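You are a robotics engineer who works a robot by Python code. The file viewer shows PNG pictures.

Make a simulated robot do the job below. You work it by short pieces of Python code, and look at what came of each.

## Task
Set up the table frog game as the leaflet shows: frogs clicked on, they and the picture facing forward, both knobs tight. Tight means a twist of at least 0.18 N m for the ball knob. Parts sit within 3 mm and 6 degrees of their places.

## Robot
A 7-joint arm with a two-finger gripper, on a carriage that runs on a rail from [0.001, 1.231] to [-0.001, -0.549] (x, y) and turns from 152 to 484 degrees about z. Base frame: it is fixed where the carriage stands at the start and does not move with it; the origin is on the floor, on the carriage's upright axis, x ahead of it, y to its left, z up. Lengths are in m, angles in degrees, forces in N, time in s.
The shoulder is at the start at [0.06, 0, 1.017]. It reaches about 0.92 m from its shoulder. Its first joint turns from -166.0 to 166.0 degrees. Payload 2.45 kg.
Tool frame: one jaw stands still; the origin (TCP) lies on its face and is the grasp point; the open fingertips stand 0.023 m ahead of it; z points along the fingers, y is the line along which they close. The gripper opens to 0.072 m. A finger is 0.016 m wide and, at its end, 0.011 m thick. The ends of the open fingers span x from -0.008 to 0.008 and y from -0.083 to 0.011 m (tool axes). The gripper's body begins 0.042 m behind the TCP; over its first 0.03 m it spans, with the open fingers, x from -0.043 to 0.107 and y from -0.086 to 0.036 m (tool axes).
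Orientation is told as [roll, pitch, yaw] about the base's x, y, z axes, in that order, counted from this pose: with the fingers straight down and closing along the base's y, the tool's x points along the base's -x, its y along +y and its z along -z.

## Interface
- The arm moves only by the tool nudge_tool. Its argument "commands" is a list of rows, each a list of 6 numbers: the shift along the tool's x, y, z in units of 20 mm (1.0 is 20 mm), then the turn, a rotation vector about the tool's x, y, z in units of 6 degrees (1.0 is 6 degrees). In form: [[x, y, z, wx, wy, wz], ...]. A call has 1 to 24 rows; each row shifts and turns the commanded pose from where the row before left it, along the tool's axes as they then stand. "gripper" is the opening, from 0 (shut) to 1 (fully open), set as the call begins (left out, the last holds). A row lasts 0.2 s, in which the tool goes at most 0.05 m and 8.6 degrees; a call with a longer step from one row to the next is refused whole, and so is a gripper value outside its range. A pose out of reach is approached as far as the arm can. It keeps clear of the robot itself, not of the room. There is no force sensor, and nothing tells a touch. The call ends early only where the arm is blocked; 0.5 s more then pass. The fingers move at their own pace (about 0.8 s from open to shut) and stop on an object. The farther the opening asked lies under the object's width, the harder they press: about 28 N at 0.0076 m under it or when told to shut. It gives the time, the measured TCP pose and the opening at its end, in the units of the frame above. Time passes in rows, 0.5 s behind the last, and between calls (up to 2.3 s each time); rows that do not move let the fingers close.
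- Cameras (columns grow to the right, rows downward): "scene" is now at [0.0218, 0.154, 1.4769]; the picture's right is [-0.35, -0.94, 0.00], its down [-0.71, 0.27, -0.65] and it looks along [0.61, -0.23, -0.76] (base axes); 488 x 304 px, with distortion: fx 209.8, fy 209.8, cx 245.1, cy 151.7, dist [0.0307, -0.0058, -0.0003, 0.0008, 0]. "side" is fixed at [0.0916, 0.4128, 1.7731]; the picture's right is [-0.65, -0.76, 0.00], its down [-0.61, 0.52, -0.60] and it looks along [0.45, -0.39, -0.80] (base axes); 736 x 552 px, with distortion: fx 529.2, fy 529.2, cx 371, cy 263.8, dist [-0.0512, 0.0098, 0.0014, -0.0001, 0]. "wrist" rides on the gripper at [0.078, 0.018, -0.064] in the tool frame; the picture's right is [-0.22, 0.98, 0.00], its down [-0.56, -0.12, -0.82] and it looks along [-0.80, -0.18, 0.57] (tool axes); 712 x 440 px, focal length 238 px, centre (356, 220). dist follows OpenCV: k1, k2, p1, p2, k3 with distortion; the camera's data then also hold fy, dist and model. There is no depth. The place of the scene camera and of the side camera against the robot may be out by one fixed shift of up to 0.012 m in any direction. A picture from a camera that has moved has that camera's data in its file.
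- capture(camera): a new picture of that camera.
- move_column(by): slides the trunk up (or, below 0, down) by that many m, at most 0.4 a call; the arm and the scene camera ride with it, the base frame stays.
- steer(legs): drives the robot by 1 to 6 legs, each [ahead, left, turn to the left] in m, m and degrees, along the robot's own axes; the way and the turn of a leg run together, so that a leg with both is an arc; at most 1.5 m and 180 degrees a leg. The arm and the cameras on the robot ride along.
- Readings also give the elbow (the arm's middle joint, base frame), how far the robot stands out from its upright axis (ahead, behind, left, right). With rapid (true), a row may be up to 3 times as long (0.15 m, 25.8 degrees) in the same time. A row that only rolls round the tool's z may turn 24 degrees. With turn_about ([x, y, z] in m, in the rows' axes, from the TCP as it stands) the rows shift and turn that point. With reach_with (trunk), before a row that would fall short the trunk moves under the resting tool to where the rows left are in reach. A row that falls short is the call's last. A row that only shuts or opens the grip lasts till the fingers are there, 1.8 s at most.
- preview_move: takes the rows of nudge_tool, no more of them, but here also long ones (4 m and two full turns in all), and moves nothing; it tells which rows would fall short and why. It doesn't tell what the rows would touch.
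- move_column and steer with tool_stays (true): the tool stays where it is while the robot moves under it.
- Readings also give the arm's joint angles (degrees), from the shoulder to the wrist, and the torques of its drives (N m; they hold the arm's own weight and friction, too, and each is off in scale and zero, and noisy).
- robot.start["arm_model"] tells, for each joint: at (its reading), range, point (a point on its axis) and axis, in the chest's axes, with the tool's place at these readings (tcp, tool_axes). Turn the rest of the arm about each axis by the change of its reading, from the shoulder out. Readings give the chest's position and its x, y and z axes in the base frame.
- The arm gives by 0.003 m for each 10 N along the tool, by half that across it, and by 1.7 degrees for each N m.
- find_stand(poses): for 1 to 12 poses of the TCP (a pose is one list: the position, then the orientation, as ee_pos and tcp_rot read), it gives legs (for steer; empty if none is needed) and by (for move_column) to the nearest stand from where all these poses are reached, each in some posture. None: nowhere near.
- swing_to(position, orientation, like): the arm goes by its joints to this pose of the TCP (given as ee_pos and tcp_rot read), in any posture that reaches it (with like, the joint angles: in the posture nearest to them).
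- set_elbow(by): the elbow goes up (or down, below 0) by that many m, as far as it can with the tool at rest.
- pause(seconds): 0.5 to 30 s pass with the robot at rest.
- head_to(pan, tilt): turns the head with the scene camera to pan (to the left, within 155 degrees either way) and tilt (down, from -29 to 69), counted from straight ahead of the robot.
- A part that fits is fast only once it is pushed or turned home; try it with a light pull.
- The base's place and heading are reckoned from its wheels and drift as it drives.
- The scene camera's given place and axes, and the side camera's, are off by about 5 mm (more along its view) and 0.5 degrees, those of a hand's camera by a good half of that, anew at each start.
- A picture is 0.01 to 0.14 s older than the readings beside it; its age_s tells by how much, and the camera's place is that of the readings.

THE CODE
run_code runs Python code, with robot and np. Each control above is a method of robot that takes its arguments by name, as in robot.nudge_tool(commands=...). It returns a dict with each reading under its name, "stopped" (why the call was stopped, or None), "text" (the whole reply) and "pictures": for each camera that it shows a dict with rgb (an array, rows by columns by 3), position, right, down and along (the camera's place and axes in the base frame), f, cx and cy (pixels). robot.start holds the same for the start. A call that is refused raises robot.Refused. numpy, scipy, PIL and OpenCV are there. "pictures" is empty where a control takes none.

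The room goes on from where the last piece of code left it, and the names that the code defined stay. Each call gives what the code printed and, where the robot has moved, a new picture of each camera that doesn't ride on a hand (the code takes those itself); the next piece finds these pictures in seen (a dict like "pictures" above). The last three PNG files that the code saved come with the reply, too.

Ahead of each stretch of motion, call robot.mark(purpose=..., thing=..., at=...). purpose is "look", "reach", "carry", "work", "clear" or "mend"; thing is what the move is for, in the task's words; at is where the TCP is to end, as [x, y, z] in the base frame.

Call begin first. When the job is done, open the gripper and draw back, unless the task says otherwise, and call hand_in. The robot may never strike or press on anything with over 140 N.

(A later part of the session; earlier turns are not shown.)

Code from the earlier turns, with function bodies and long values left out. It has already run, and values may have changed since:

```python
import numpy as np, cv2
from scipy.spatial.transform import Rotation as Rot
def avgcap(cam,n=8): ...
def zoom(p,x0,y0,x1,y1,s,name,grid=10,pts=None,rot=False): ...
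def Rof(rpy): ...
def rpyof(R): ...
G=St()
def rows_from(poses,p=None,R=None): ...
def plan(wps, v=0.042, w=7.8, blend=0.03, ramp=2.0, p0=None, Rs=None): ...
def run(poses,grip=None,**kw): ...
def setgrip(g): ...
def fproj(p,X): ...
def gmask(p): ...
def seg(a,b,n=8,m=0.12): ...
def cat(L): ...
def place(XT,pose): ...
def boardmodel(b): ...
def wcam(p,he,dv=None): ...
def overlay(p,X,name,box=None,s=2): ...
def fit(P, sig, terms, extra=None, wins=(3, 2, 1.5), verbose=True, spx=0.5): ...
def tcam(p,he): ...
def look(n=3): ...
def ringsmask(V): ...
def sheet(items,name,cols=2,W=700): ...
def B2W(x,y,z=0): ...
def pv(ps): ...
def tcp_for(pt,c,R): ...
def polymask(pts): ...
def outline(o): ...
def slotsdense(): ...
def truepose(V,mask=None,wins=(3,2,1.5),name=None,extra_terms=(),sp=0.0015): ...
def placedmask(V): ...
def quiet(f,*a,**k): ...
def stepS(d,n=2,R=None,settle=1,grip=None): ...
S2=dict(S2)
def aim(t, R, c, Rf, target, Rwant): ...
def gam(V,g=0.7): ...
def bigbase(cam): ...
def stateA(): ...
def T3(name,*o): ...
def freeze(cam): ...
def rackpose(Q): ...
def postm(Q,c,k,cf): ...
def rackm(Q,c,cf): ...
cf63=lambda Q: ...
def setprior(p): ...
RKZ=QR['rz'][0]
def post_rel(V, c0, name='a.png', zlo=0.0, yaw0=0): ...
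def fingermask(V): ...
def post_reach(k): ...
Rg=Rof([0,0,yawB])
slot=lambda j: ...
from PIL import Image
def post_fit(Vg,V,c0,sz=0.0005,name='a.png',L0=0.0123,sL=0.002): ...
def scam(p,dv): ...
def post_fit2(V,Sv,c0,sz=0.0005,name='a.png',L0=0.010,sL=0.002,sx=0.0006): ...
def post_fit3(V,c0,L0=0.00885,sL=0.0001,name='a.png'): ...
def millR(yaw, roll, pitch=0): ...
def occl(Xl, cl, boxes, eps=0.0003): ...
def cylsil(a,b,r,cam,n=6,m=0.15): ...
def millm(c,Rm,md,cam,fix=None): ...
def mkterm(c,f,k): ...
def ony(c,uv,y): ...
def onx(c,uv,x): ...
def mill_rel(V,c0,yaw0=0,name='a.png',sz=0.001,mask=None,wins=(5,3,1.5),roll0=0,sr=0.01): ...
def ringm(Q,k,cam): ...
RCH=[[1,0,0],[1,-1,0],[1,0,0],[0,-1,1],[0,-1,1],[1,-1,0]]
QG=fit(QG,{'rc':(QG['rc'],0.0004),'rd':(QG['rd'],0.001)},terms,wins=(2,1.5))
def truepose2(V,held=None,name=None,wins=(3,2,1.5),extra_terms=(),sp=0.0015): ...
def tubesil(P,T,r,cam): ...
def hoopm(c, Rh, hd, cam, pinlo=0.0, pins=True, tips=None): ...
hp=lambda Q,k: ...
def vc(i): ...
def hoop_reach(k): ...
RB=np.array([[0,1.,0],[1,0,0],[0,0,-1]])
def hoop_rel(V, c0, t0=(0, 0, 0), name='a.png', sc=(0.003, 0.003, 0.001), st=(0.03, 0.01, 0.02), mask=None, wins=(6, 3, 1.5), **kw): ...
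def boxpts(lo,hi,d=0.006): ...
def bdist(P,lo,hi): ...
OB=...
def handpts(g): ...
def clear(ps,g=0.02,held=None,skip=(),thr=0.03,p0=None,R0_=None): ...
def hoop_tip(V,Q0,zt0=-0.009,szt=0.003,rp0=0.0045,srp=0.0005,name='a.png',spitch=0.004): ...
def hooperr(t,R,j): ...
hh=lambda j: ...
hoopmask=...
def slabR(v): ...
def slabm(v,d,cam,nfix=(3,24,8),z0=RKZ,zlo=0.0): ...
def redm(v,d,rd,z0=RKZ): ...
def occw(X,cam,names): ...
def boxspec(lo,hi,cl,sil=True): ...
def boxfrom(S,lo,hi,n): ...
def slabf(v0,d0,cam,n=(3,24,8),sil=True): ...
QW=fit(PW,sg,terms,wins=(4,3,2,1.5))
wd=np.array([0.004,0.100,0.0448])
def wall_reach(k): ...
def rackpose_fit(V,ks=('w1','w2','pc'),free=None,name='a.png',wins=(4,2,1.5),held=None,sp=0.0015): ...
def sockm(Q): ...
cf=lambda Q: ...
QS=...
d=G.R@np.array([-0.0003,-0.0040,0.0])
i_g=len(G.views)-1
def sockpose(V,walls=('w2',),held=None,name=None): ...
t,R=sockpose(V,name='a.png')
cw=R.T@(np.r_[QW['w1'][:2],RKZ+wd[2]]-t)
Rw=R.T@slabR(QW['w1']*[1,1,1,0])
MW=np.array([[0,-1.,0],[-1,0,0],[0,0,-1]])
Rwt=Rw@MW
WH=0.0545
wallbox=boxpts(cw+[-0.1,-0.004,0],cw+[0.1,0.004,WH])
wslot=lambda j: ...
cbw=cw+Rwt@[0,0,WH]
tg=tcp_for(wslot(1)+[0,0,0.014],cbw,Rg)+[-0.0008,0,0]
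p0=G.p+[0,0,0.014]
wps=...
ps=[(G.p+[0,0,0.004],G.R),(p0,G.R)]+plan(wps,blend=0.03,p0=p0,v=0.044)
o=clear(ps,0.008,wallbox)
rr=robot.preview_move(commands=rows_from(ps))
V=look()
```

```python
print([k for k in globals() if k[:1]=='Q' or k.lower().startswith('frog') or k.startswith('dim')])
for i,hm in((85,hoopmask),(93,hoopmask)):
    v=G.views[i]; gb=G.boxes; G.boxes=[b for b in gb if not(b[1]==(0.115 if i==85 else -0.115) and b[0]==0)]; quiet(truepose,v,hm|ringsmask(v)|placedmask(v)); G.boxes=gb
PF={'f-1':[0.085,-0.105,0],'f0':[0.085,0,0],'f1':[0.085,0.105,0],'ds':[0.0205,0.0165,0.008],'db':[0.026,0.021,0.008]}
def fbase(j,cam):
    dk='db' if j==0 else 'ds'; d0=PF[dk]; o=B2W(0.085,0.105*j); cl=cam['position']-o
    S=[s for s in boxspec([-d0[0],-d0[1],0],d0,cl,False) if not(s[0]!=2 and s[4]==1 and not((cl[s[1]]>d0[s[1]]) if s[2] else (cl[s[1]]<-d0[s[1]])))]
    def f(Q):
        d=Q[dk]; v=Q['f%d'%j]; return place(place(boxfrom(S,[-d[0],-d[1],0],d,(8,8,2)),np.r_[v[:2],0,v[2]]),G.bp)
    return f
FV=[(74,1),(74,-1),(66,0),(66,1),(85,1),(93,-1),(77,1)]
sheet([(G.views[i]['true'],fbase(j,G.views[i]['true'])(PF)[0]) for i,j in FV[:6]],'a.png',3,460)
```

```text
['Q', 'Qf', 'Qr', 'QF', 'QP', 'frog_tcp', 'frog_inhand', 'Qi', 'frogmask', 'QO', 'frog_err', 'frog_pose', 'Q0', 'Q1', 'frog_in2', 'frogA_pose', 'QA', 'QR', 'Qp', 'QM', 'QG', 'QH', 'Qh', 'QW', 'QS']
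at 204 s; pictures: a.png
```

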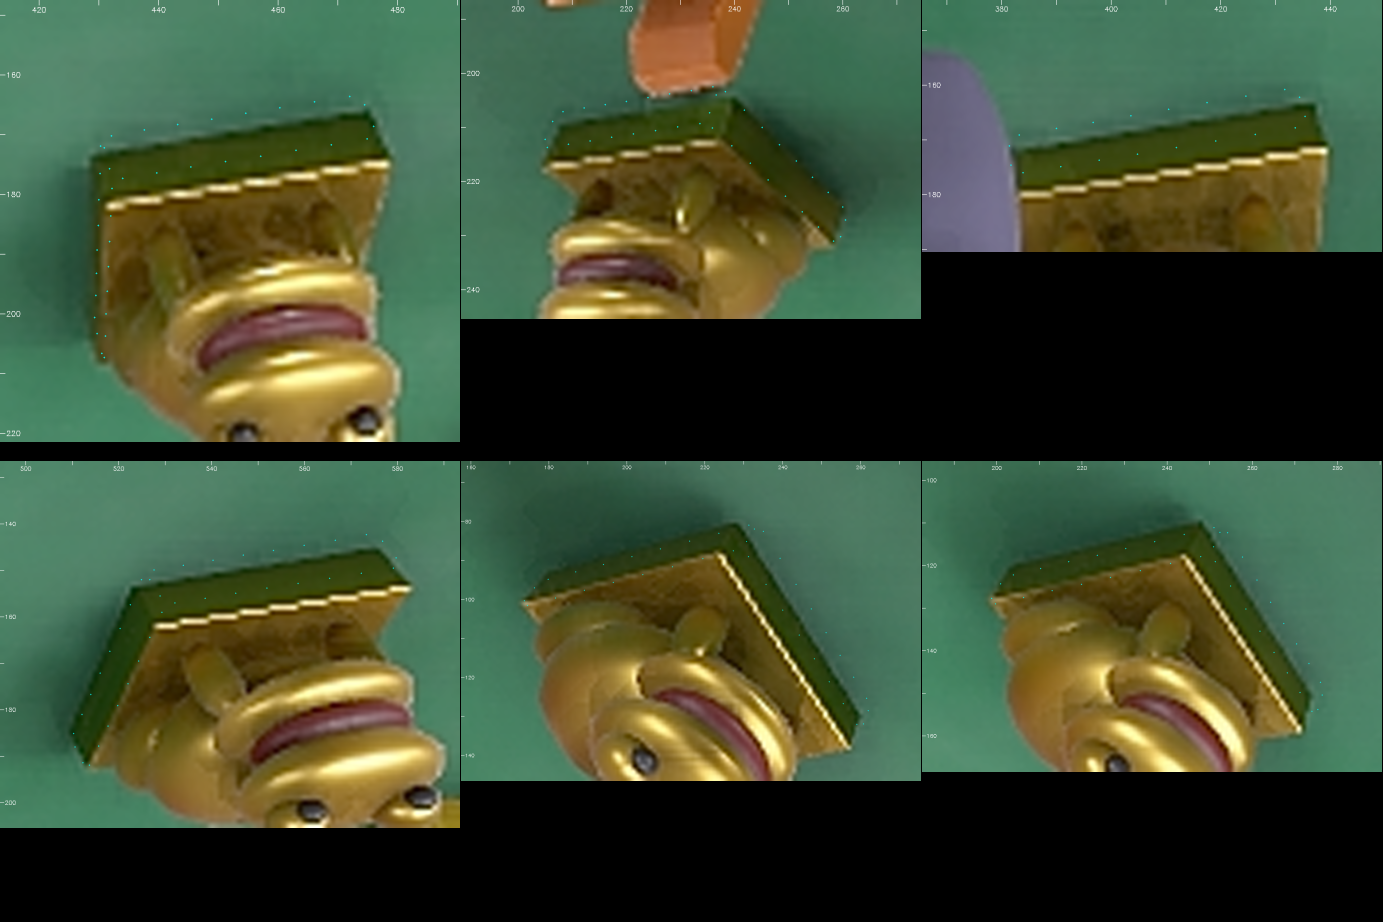

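```python
PF={'f-1':[0.085,-0.105,0],'f0':[0.085,0,0],'f1':[0.085,0.105,0],'ds':[0.0185,0.0175,0.008],'db':[0.024,0.022,0.008]}
def fbase(j,cam):
    dk='db' if j==0 else 'ds'; d0=PF[dk]; cl=cam['position']-B2W(0.085,0.105*j)
    S=[s for s in boxspec([-d0[0]-.01,-d0[1]-.01,0],np.add(d0,[.01,.01,0]),cl,True) if s[0]!=2 and s[4]==0]
    def f(Q):
        d=Q[dk]; v=Q['f%d'%j]; return place(place(boxfrom(S,[-d[0],-d[1],0],d,(12,12,2)),np.r_[v[:2],0,v[2]]),G.bp)
    return f
FV=[(74,1),(74,-1),(66,0),(66,1),(85,1),(93,-1),(77,1),(71,0),(80,0),(75,-1)]
terms=[((lambda c:lambda Q:c)(G.views[i]['true']),(lambda f:lambda Q,c:f(Q))(fbase(j,G.views[i]['true'])),dict(chan=[0,0.3,1],mask=gmask(G.views[i]),name='%d/%d'%(i,j),w=0.3 if i==80 else 1)) for i,j in FV]
QFB=fit(PF,{'f-1':(PF['f-1'],[.0005,.0005,.03]),'f0':(PF['f0'],[.0005,.0005,.03]),'f1':(PF['f1'],[.0005,.0005,.03]),'ds':(PF['ds'],.002),'db':(PF['db'],.002)},terms,wins=(3,2,1.5))
def truepose3(V,held,name=None,frogs=(-1,0,1),extra=(),wins=(3,2,1.5)):
    c=wcam(V,G.he); m0=gmask(V)|held; ex=[]
    for j in frogs:
        gb=G.boxes; G.boxes=[b for b in gb if not(b[0]==0.085 and abs(b[1]-0.105*j)<0.01)]; mm=m0|placedmask(V); G.boxes=gb
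        try: ex.append((fbase(j,c)(QFB),dict(chan=[0,0.3,1],mask=mm,name='frog%d'%j)))
        except ValueError: pass
    m=m0|placedmask(V)|ringsmask(V); cf=lambda Q:wcam(V,G.he,Q['v'])
    XT=place(boardmodel(G.b),G.bp); SD=slotsdense(); OL=outline(G.o)
    terms=[(cf,lambda Q,c:XT,dict(chan=[0,1,0],mask=m,name='holes')),(cf,lambda Q,c:OL,dict(chan=[-1,1,0],mask=m,name='outl',w=0.7))]
    if SD is not None: terms.append((cf,lambda Q,c:SD,dict(chan=[0,1,0],mask=m,name='slots',w=0.7)))
    for XTe,o in list(ex)+list(extra): terms.append((cf,(lambda PG:lambda Q,c:PG)(XTe),o))
    Q=fit({'v':np.zeros(6)},{'v':(0,[.0015]*3+[.0025]*3)},terms,wins=wins); c=cf(Q); t,R=c['tool']; V['true']=c
    print('true tool',t.round(4),rpyof(R).round(2),'err vs cmd mm',((t-G.p)*1e3).round(2))
    if name: overlay(c,np.vstack([tm[1](Q,c)[0] for tm in terms]),name)
    return t,R
wallmask=polymask([[244,0],[323,0],[364,160],[356,235],[335,200]])
t,R=truepose3(V,wallmask,'a.png')
def wall_rel(V,c0,t0,H0=WH,sH=0.001,name='b.png',bottom=True,st=(0.02,0.002,0.005),sc=(1e-5,0.001,0.0003),wins=(3,2,1.2)):
    cam=tcam(V,G.he)
    def m(Q,c):
        Rr=Rot.from_rotvec(Q['t']).as_matrix(); h=Q['h'][0]; H=Q['H'][0]
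        L=[seg([0.062,h,0],[0.01,h,0],20,0.02),seg([0.062,-h,0],[0.01,-h,0],20,0.02)]+([seg([0.05,h,H],[-0.03,h,H],24,0.02)] if bottom else [])
        X,T=cat(L); return X@Rr.T+Q['c'],T@Rr.T
    Q=fit({'c':c0,'t':t0,'H':[H0],'h':[0.004]},{'c':(c0,sc),'t':(t0,st),'H':([H0],sH),'h':([0.004],0.0001)},[(lambda Q:cam,m,dict(mask=fingermask(V)))],wins=wins,spx=0.3)
    if name: overlay(cam,m(Q,0)[0],name,(235,0,395,200),5)
    return Q
tw=Rot.from_matrix(Rwt).as_rotvec()
Qa=wall_rel(G.views[i_g],cw,tw,bottom=False,name=None); Qb=wall_rel(V,cw,tw,bottom=False,name=None); Qw=wall_rel(V,cw,tw)
```

```text
74/1 n19 0.10 | 74/-1 n19 0.11 | 66/0 n10 0.08 | 66/1 n24 0.05 | 85/1 n24 0.13 | 93/-1 n24 0.05 | 77/1 n22 0.13 | 71/0 n10 0.11 | 80/0 n24 0.09 | 75/-1 n22 0.12
   f-1 [  85.03 -105.34   -3.05] +- [0.35 0.09 6.37]
   f0 [85.07 -0.08 -9.8 ] +- [0.49 0.49 9.22]
   f1 [ 85.03 105.08  -4.88] +- [0.35 0.11 4.71]
   ds [17.49 17.67  8.  ] +- [0.35 0.09 2.  ]
   db [22.91 23.33  8.  ] +- [0.5  0.55 2.  ]
holes n4 0.12 | outl n13 0.37 | slots n9 0.18 | frog-1 n0 0.00 | frog0 n10 0.07 | frog1 n0 0.00
   v [ 1.    0.84 -0.96 -0.35 -0.91  0.25] +- [1.11 0.16 0.52 2.36 2.34 1.79]
true tool [0.545  0.0181 0.9   ] [ 0.13 -0.11 -0.16] err vs cmd mm [ 1.86  0.13 -0.86]
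 n39 0.06
   c [-0.56 -3.73  2.13] +- [0.01 0.11 0.29]
   t [ 1.21 -4.3   1.72] +- [19.39  1.97  1.42]
   H [54.5] +- [1.]
   h [4.05] +- [0.03]
 n39 0.05
   c [-0.56 -3.73  2.12] +- [0.01 0.11 0.29]
   t [ 2.33 -4.21  0.7 ] +- [19.39  1.97  1.4 ]
   H [54.5] +- [1.]
   h [4.07] +- [0.03]
 n59 0.06
   c [-0.56 -3.74  2.12] +- [0.01 0.11 0.29]
   t [ 4.2  -4.21  0.81] +- [2.83 1.96 1.17]
   H [54.49] +- [0.99]
   h [4.07] +- [0.03]
at 204 s; pictures: a.png, b.png
```

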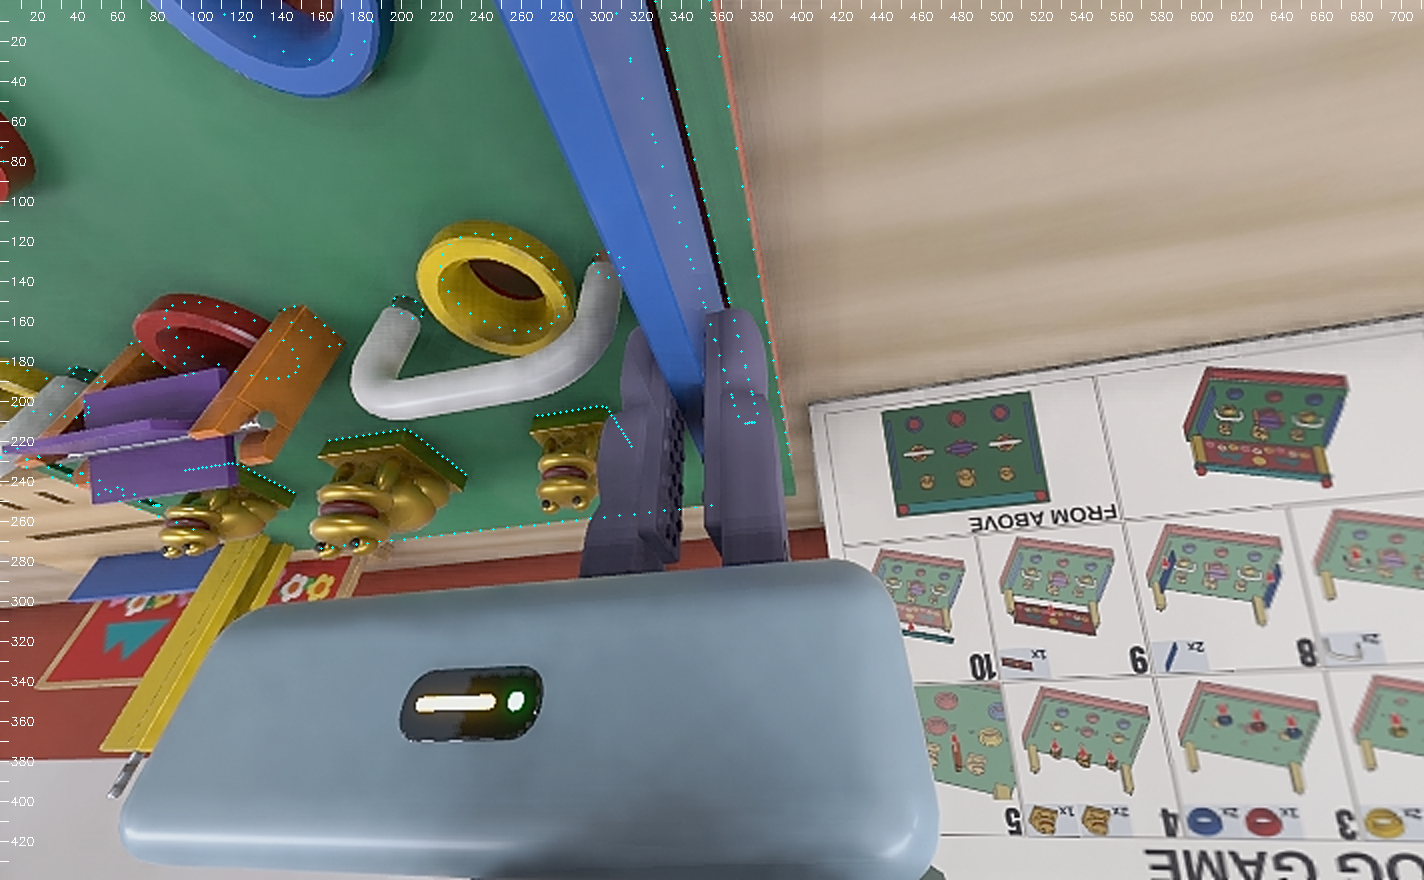

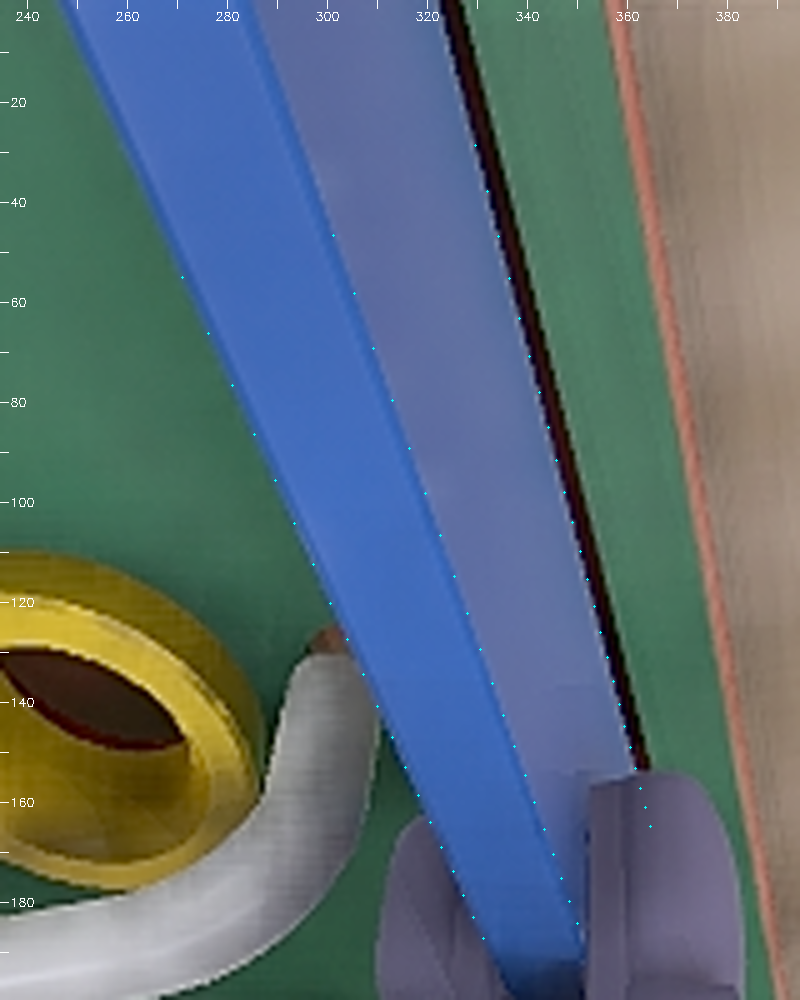

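```python
G.boxes=[b for b in G.boxes if not(b[0]==0 and abs(b[1])==0.115)]; G.hoops=[1,-1]
_pm=placedmask
def placedmask(V):
    m=_pm(V).astype(np.uint8); c=wcam(V,G.he)
    for j in G.hoops:
        a=np.radians(np.linspace(0,90,12)); half=np.vstack([np.c_[np.zeros(8),np.full(8,0.038),np.linspace(0.007,0.025,8)],np.c_[0*a,0.018+0.02*np.cos(a),0.025+0.02*np.sin(a)],np.c_[np.zeros(6),np.linspace(0.018,0,6),np.full(6,0.045)]])
        P=np.vstack([half,half*[1,-1,1]])+[0,0.115*j,0]; X=place((P,P),G.bp)[0]; d=(X-c['position'])@c['along']
        for x,dd,uv in zip(X,d,fproj(c,X)):
            if dd>0.01 and np.abs(uv).max()<2000: cv2.circle(m,tuple(np.int32(uv)),int(0.0062*238*np.linalg.norm(x-c['position'])/dd**2*0.9+1),1,-1)
    return m>0
def postbase(cam,j):
    cl=cam['position']-slot(j); S=[s for s in boxspec([-.015,-.012,0],[.015,.012,.05],cl,True) if s[0]!=2 and s[4]==0]
    return place(place(boxfrom(S,[-0.00935,-0.00534,0],[0.00935,0.00534,0.05],(8,6,2)),np.r_[0,0.036*j,0,0]),G.bp)
c=wcam(V,G.he); m0=gmask(V)|wallmask
ex=[(postbase(c,1),dict(mask=m0,chan=[1,-1,0],name='post',w=0.6))]
t,R=truepose3(V,wallmask,'a.png',extra=ex)
def wallerr(t,R,j,Q=None):
    Q=Q or Qw; Rr=Rot.from_rotvec(Q['t']).as_matrix(); Rb=Rot.from_euler('z',G.bp[3]).as_matrix()
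    e=np.array([Rb.T@(t+R@(Q['c']+Rr@[k*0.1,0,Q['H'][0]])-wslot(j))-[-k*0.1,0,0] for k in(1,-1)]); print('near/far corner err mm',(e*1e3).round(2).tolist()); return e
e=wallerr(t,R,1)
ex2=ex+[(ringm(QG,k,c),dict(mask=m0|placedmask(V),chan=RCH[k],name='r%d'%k,w=0.8)) for k in(0,1)]
t2,R2=truepose3(V,wallmask,extra=ex2); e=wallerr(t2,R2,1)
def sideview():
    Sv=avgcap('side',16)
    for k in('position','right','down','along'): Sv[k]=S2[k]
    return Sv
Sv=sideview(); uv=fproj(Sv,wslot(1))[0]
Rr=R@Rot.from_rotvec(Qw['t']).as_matrix(); o=t+R@Qw['c']
S=boxspec([-.1,-.004,0],[.1,.004,WH],Rr.T@(Sv['position']-o)); X,T=boxfrom(S,[-.1,-.004,0],[.1,.004,WH],(30,2,10))
zoom(gam(Sv),uv[0]-50,uv[1]-60,uv[0]+50,uv[1]+45,11,'b.png',pts=fproj(Sv,X@Rr.T+o))
```

```text
holes n10 0.20 | outl n13 0.47 | slots n9 0.15 | frog-1 n0 0.00 | frog0 n21 0.12 | frog1 n8 0.13 | post n13 0.31
   v [ 1.13  0.81 -0.28  1.27  1.07  0.27] +- [0.33 0.14 0.38 1.9  1.88 1.45]
true tool [0.5452 0.018  0.9007] [ 0.22  0.01 -0.16] err vs cmd mm [ 1.99  0.1  -0.18]
near/far corner err mm [[1.16, 0.39, 13.45], [1.16, 0.01, 14.26]]
holes n9 0.23 | outl n13 0.50 | slots n9 0.22 | frog-1 n0 0.00 | frog0 n21 0.14 | frog1 n8 0.14 | post n14 0.11 | r0 n24 0.18 | r1 n8 0.09
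   v [0.83 0.75 0.14 2.53 1.58 0.63] +- [0.25 0.12 0.3  1.61 1.61 1.3 ]
true tool [0.5449 0.018  0.9011] [ 0.29  0.04 -0.14] err vs cmd mm [1.69 0.04 0.24]
near/far corner err mm [[0.84, 0.37, 13.91], [0.84, 0.06, 14.62]]
at 204 s; pictures: a.png, b.png
```

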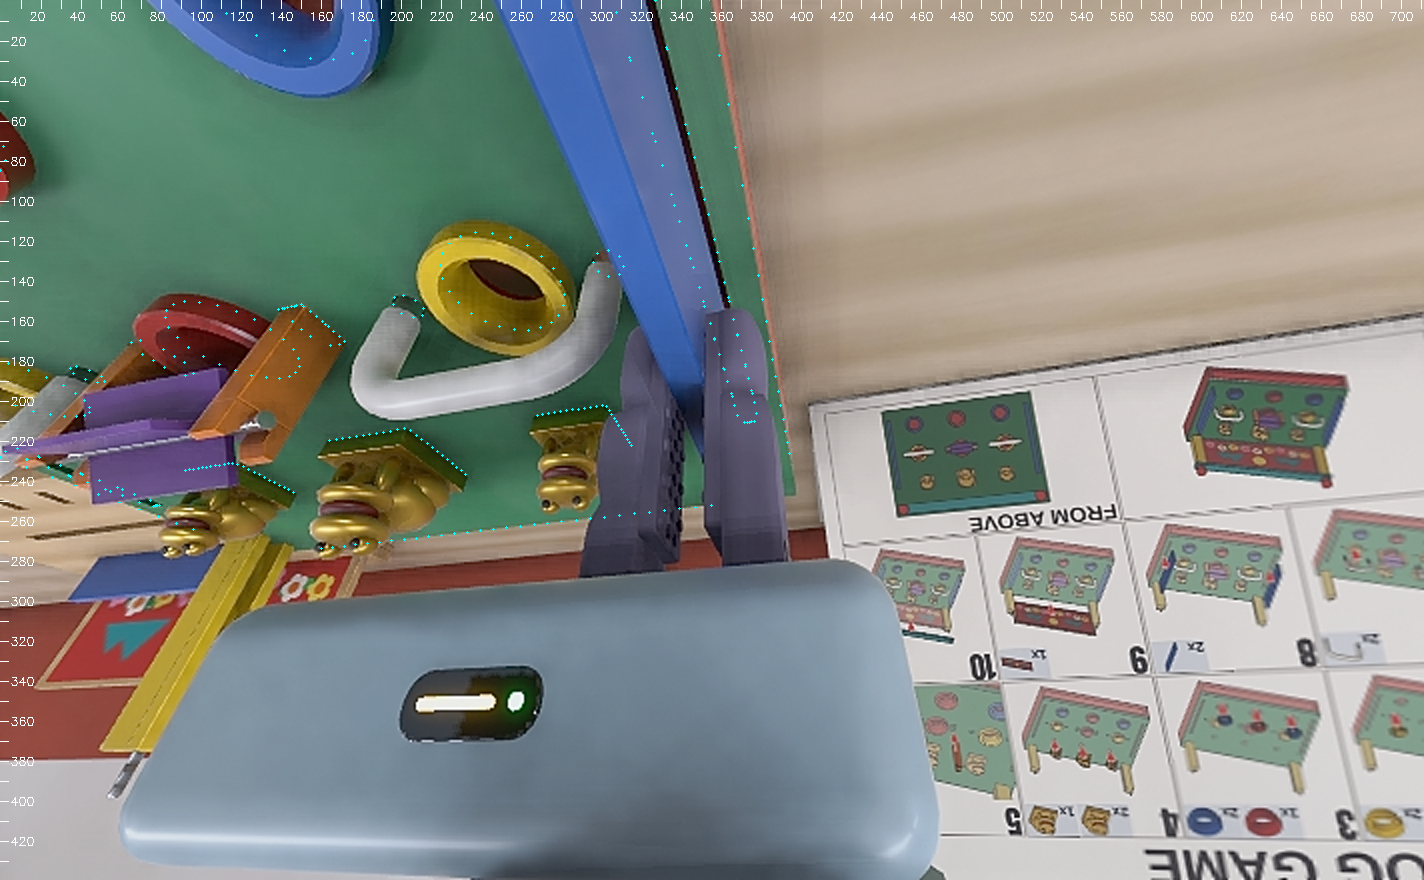

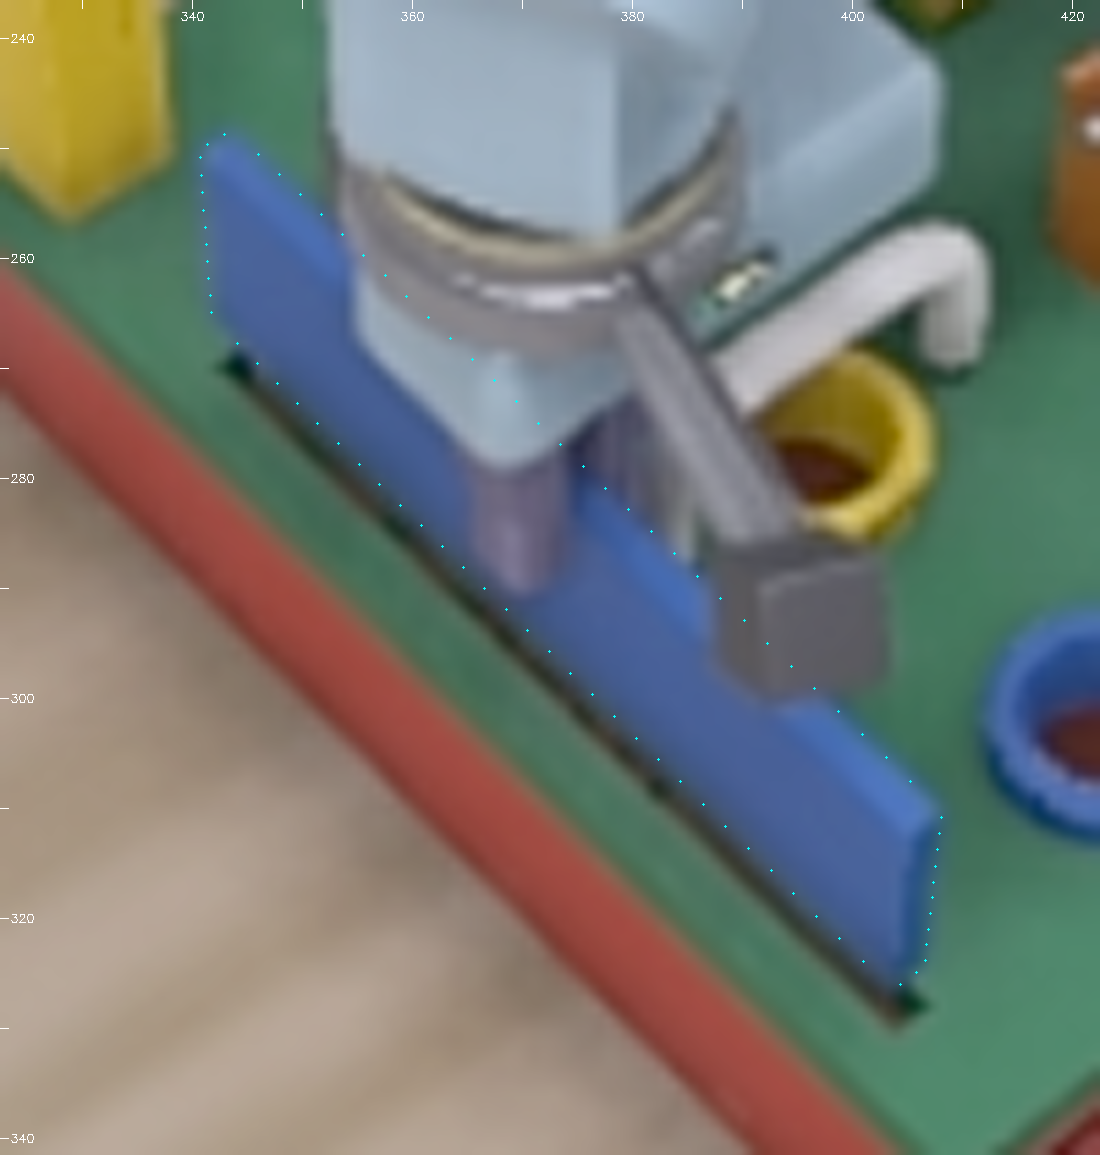

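```python
def wall_side(Sv,t,R,Qw,j,name='a.png',hide=None,H0=None,sH=0.002):
    Rr=R@Rot.from_rotvec(Qw['t']).as_matrix(); o=t+R@Qw['c']; H0=H0 or Qw['H'][0]
    S=boxspec([-.1,-.004,0],[.1,.004,WH],Rr.T@(Sv['position']-o)); cs=lambda Q:scam(Sv,np.r_[Q['s'],0])
    def m(Q,c):
        e=Q['e'][0]; X,T=boxfrom(S,[-.1-e,-.004-e,-e],[.1+e,.004+e,Q['H'][0]+e],(30,2,12)); return X@Rr.T+o+Q['d'],T@Rr.T
    P={'s':[0,0],'d':[0,0,0],'H':[H0],'e':[0]}; X=m({k:np.array(v,float) for k,v in P.items()},0)[0]; Xl=(X-o)@Rr
    f=(np.abs(Xl[:,0])>0.085)|((Xl[:,2]>0.04)&(np.abs(Xl[:,0])>0.02))
    OL=outline(G.o); Ol=OL[0]-G.bp[:3]; fo=((Ol[:,1]>0.19)&(Ol[:,0]<0.13))|((Ol[:,0]<-0.13)&(Ol[:,1]*j>0.0)) if j==1 else ((Ol[:,0]<-0.13))|((Ol[:,1]<-0.19)&(Ol[:,0]<-0.11))
    RG=cat([ringm(QG,k,Sv) for k in((4,5) if j==1 else (3,5))])
    terms=[(cs,lambda Q,c:tuple(a[f] for a in m(Q,c)),dict(name='wall',chan=[0,-1,1])),(cs,lambda Q,c:(OL[0][fo],OL[1][fo]),dict(name='outl',chan=[-1,1,0])),(cs,lambda Q,c:RG,dict(name='rings',w=0.5))]
    Q=fit(P,{'s':(0,0.002),'d':(0,[0.002,0.0002,0.0004]),'H':([H0],sH),'e':(0,0.0005)},terms,wins=(2,1.5),spx=0.2)
    if name: overlay(cs(Q),np.vstack([tm[1](Q,0)[0] for tm in terms]),name,'auto')
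    return Q
Qs=wall_side(Sv,t2,R2,Qw,1)
```

```text
wall n56 0.07 | outl n0 0.00 | rings n38 0.17
   s [-0.5   0.14] +- [0.27 0.22]
   d [ 0.09  0.02 -0.08] +- [0.38 0.18 0.37]
   H [55.37] +- [0.56]
   e [-0.22] +- [0.07]
at 204 s; pictures: a.png
```

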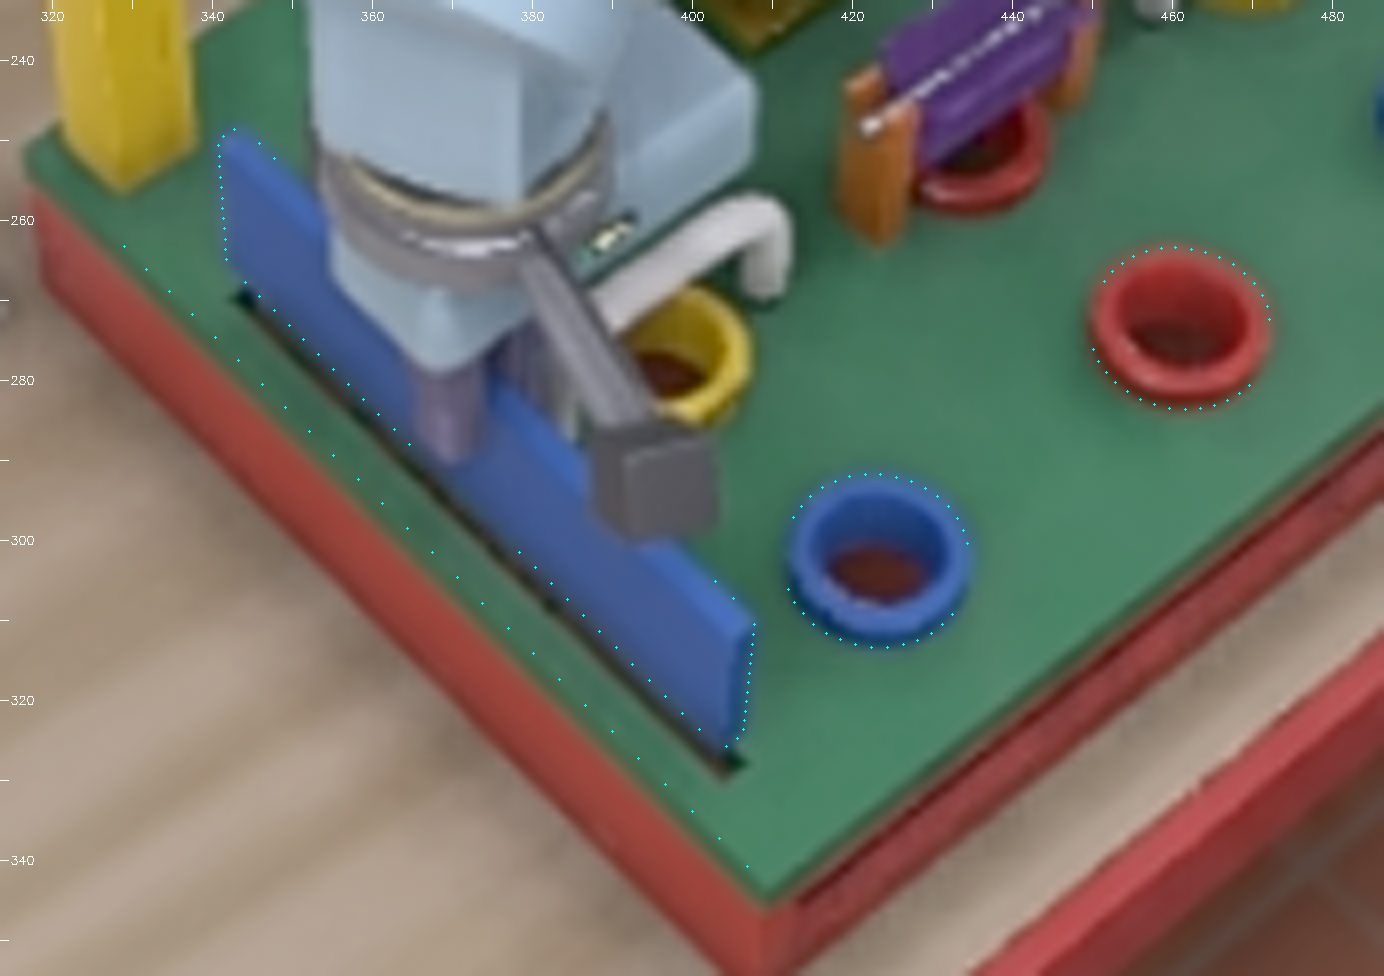

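```python
WH=0.055; Qw=wall_rel(V,cw,tw,H0=WH,sH=0.0001,name=None); e=wallerr(t2,R2,1)
def wall_aim(t,R,j,dx,dy,h,pitch,Q=None):
    Q=Q or Qw; Rr=Rot.from_rotvec(Q['t']).as_matrix(); cb=Q['c']+Rr@[0,0,Q['H'][0]]
    return aim(t,R,cb,Rr,wslot(j)+[dx,dy,h],Rot.from_euler('y',pitch,degrees=True).as_matrix()@Rg)
pn,Rn=wall_aim(t2,R2,1,0.0010,0.0,0.0022,-0.7); print((pn-G.p)*1e3,rpyof(Rn))
Rn=Rof([0,rpyof(Rn)[1],rpyof(G.R)[2]+0.05]); 
Rr=Rot.from_rotvec(Qw['t']).as_matrix(); cb=Qw['c']+Rr@[0,0,WH]; dR=Rn@G.R.T; pn=G.p+(wslot(1)+[0.0010,0.0001,0.0022]-dR@R2@cb-t2); print((pn-G.p)*1e3,rpyof(Rn))
r=stepS(pn-G.p,3,Rn,settle=0); V=look()
def wallpose(V,j,name=None):
    c=wcam(V,G.he); m0=gmask(V)|wallmask
    ex=[(postbase(c,1),dict(mask=m0,chan=[1,-1,0],name='post',w=0.6))]+[(ringm(QG,k,c),dict(mask=m0|placedmask(V),chan=RCH[k],name='r%d'%k,w=0.8)) for k in(0,1)]
    return truepose3(V,wallmask,name,extra=ex)
t,R=wallpose(V,1,'a.png'); e=wallerr(t,R,1)
zoom(gam(V),300,0,400,170,6,'b.png')
```

```text
n59 0.05
   c [-0.56 -3.73  2.12] +- [0.01 0.11 0.29]
   t [ 5.45 -4.23  0.7 ] +- [1.11 1.96 1.16]
   H [55.] +- [0.1]
   h [4.07] +- [0.02]
near/far corner err mm [[0.84, 0.3, 13.39], [0.84, 0.01, 14.11]]
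[ -0.34307921  -0.17484834 -11.55796636] [ 0.02275764 -0.49562682 -0.0090786 ]
[ -0.34081264  -0.05140668 -11.55923024] [ 0.         -0.49562682 -0.04355331]
t 204.7 cmd [0.5428 0.0179 0.8893] [ 0.  -0.5 -0. ] ee [0.5449, 0.0178, 0.8892] [0.0, -0.6, -0.2] d(mm) [ 2.1 -0.1 -0.1] grip 0.0079 stop None
   q [-41.6, 59.3, 5.6, 59.2, -25.9, 72.1, 27.4] tau [-0.85, -28.9, 0.13, -7.88, -0.05, 0.11, 0.05] chest z 1.0175
view 101 tool by cam [0.5451 0.018  0.891 ] [ 0.04 -0.57 -0.03] d(mm) [2.3 0.1 1.7]
holes n8 0.40 | outl n15 0.42 | slots n9 0.40 | frog-1 n0 0.00 | frog0 n16 0.18 | frog1 n5 0.10 | post n14 0.21 | r0 n29 0.15 | r1 n7 0.14
   v [0.55 0.17 0.42 1.46 1.85 0.16] +- [0.23 0.12 0.27 1.55 1.65 1.25]
true tool [0.5443 0.0174 0.8903] [ 0.1  -0.46 -0.09] err vs cmd mm [ 1.51 -0.52  0.98]
near/far corner err mm [[0.83, -0.59, 1.72], [0.81, -0.72, 4.17]]
at 205 s; pictures: scene, side, a.png, b.png
```

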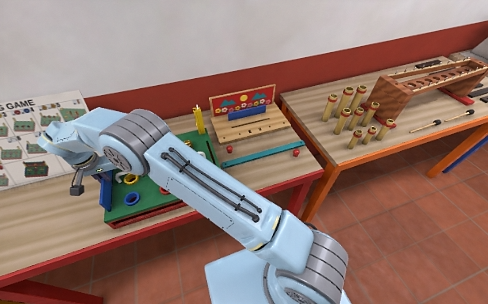

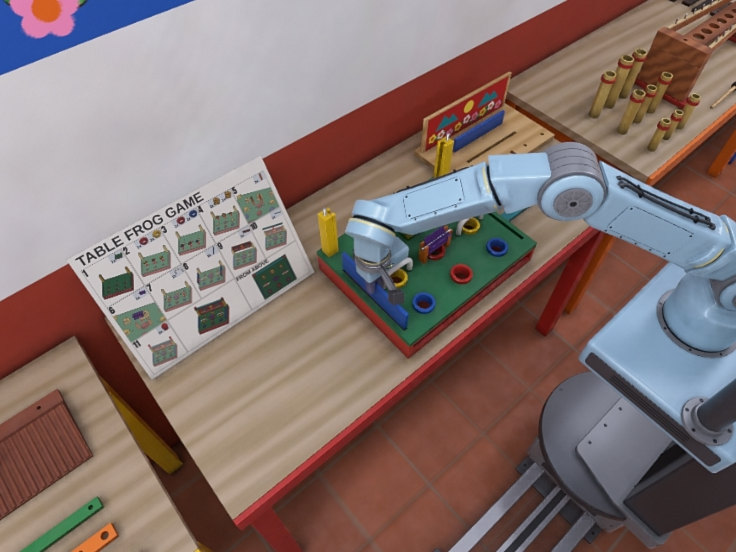

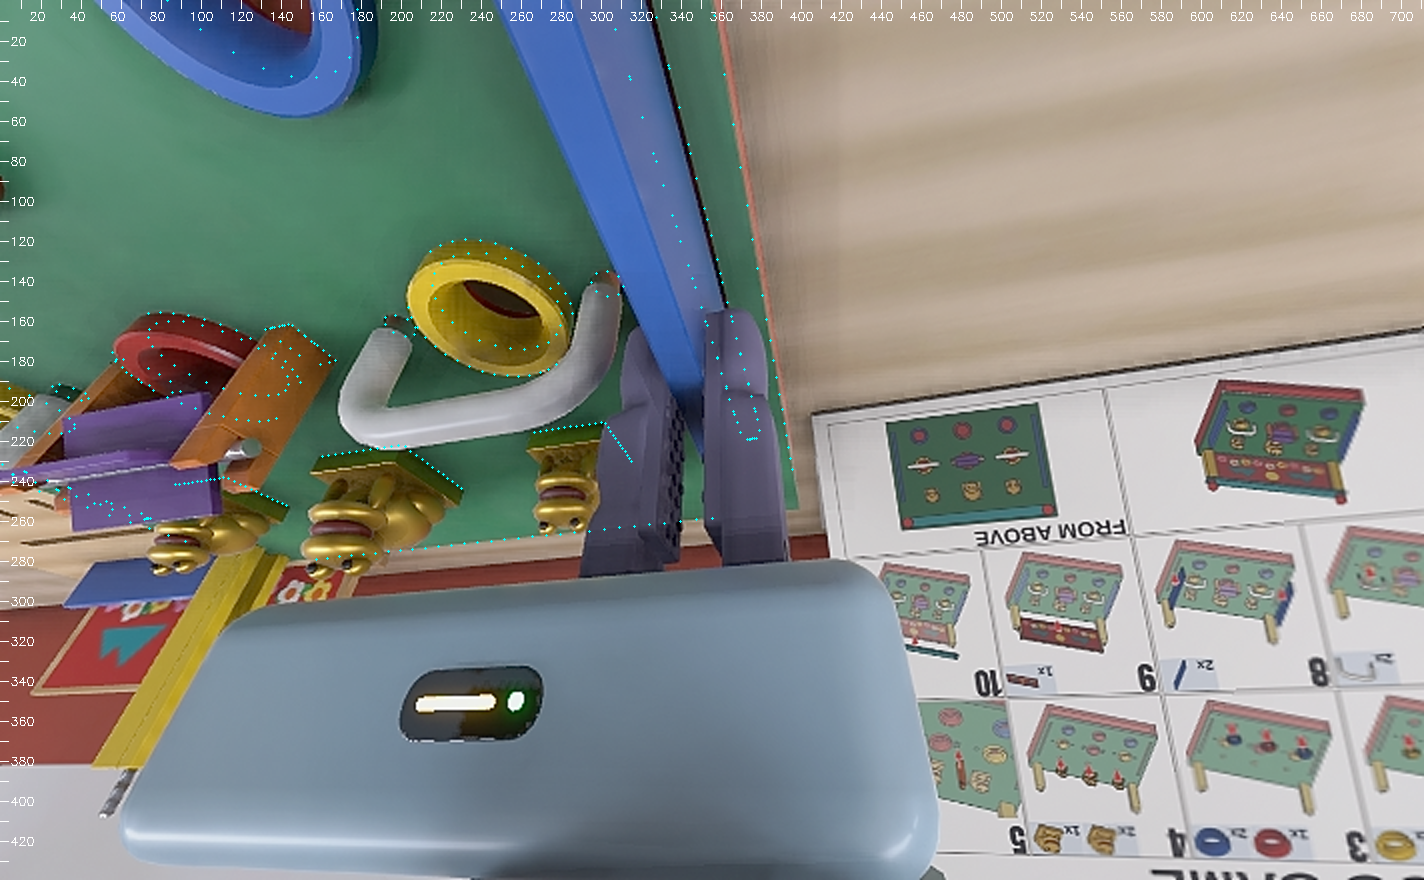

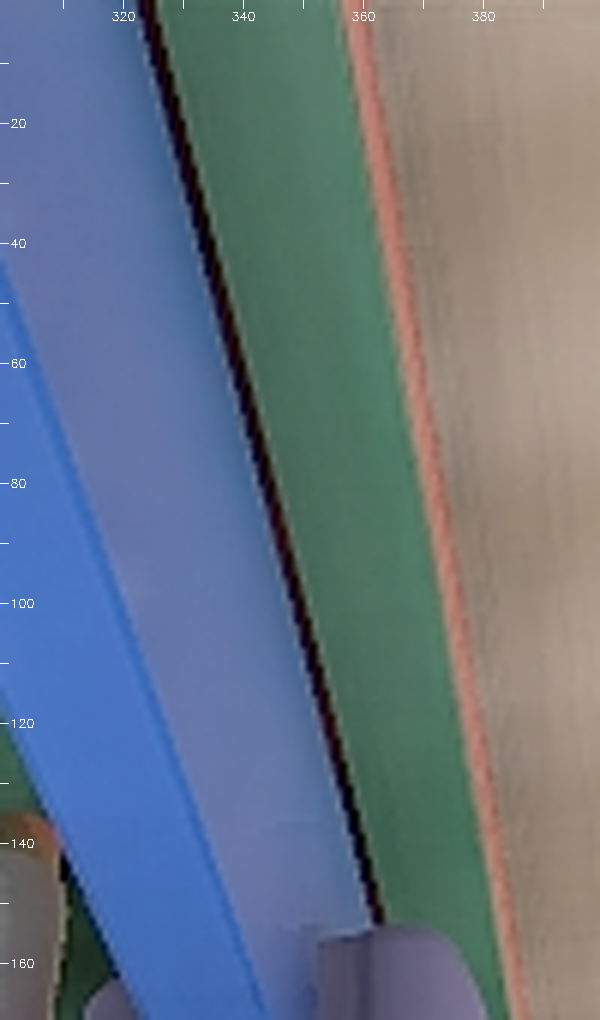

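```python
r=stepS([0,0.0004,-0.0013],1,settle=0); V=look()
t,R=wallpose(V,1); e=wallerr(t,R,1)
zoom(gam(V),300,0,400,170,6,'b.png')
```

```text
t 205.1 cmd [0.5428 0.0183 0.888 ] [ 0.  -0.5 -0. ] ee [0.5441, 0.0177, 0.889] [0.0, -0.6, -0.2] d(mm) [ 1.3 -0.6  1. ] grip 0.0079 stop None
   q [-41.7, 59.6, 5.6, 58.9, -26.0, 72.3, 27.4] tau [-0.68, -29.69, -0.09, -8.16, -0.09, -0.02, 0.08] chest z 1.0175
view 102 tool by cam [0.5446 0.0187 0.8888] [-0.07 -0.49 -0.12] d(mm) [1.8 0.4 0.8]
holes n7 0.40 | outl n10 0.38 | slots n5 0.42 | frog-1 n0 0.00 | frog0 n17 0.21 | frog1 n5 0.14 | post n14 0.23 | r0 n29 0.14 | r1 n7 0.08
   v [ 1.38  0.6  -0.16  1.6   1.61  1.09] +- [0.25 0.13 0.28 1.56 1.69 1.39]
true tool [0.5447 0.0181 0.8885] [ 0.06 -0.44 -0.08] err vs cmd mm [ 1.89 -0.18  0.47]
near/far corner err mm [[1.18, 0.09, -0.05], [1.17, 0.02, 2.34]]
at 205 s; pictures: scene, side, b.png
```

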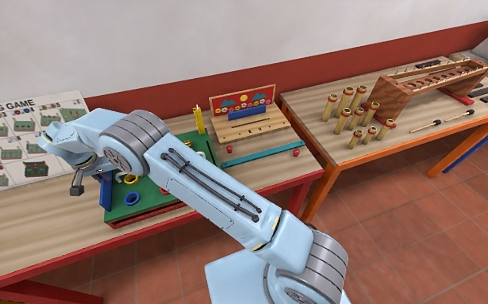

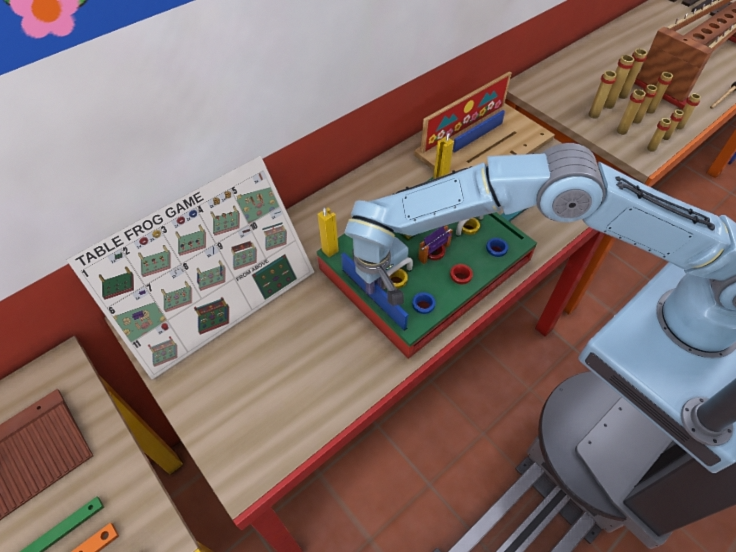

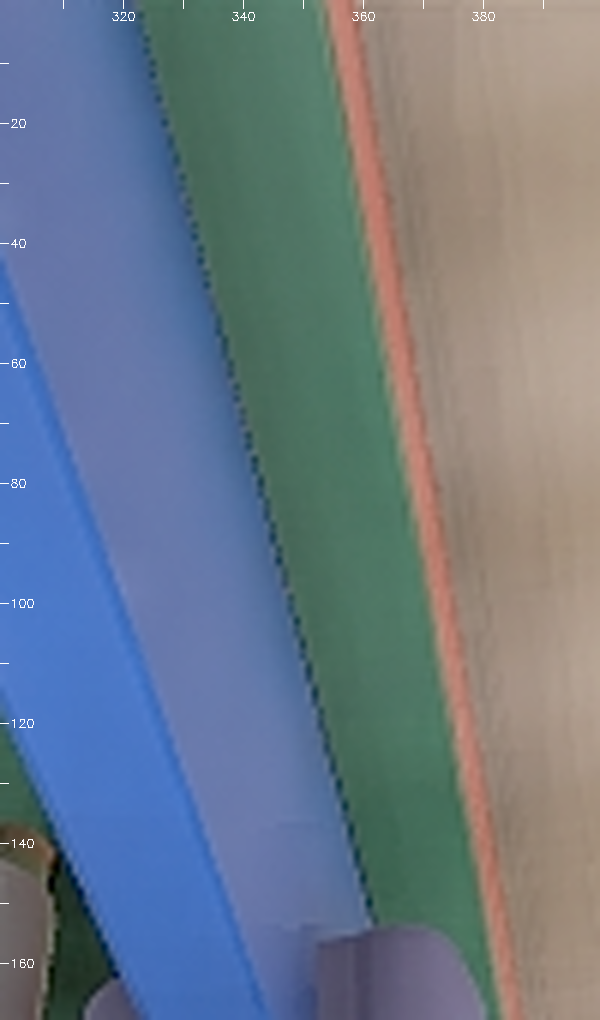

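```python
robot.mark(purpose='work',thing='blue side wall',at=list(map(float,G.p+[-0.001,0,-0.015])))
p=G.p.copy(); Rl=Rof([0,-0.15,rpyof(G.R)[2]])
r=run([(p+[-0.0005,0,-0.0013],G.R),(p+[-0.0011,0,-0.0020],G.R),(p+[-0.0008,0,-0.0048],Rl)]); V=look()
t,R=wallpose(V,1); Qc=wall_rel(V,cw,tw,bottom=False,name=None,st=(0.02,0.02,0.005)); e=wallerr(t,R,1)
zoom(gam(V),300,0,400,170,6,'b.png')
Sv=sideview(); uv=fproj(Sv,wslot(1))[0]; zoom(gam(Sv),uv[0]-50,uv[1]-60,uv[0]+50,uv[1]+45,9,'a.png')
```

```text
t 206.1 cmd [0.542  0.0183 0.8832] [ 0.  -0.1 -0. ] ee [0.5445, 0.0185, 0.8839] [0.2, -0.4, -0.1] d(mm) [2.5 0.2 0.7] grip 0.0079 stop None
   q [-41.4, 59.9, 5.8, 59.1, -25.6, 71.8, 27.3] tau [-0.69, -29.04, 0.17, -7.94, -0.02, 0.01, 0.08] chest z 1.0175
view 103 tool by cam [0.5438 0.0189 0.8845] [ 0.24 -0.12 -0.17] d(mm) [1.7 0.6 1.3]
holes n7 0.42 | outl n11 0.10 | slots n0 0.00 | frog-1 n0 0.00 | frog0 n13 0.25 | frog1 n4 0.48 | post n13 0.22 | r0 n29 0.12 | r1 n7 0.09
   v [ 1.07 -0.37 -0.04  1.83  1.94  2.1 ] +- [0.24 0.12 0.27 1.56 1.75 1.42]
true tool [0.544  0.0175 0.8839] [ 0.28 -0.13  0.  ] err vs cmd mm [ 1.98 -0.77  0.66]
 n39 0.04
   c [-0.56 -3.75  2.12] +- [0.01 0.11 0.29]
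   t [1.41 1.34 2.76] +- [19.42 10.39  3.44]
   H [54.5] +- [1.]
   h [4.05] +- [0.04]
near/far corner err mm [[0.17, -0.42, -4.13], [0.16, -0.23, -2.84]]
at 206 s; pictures: scene, side, b.png, a.png
```

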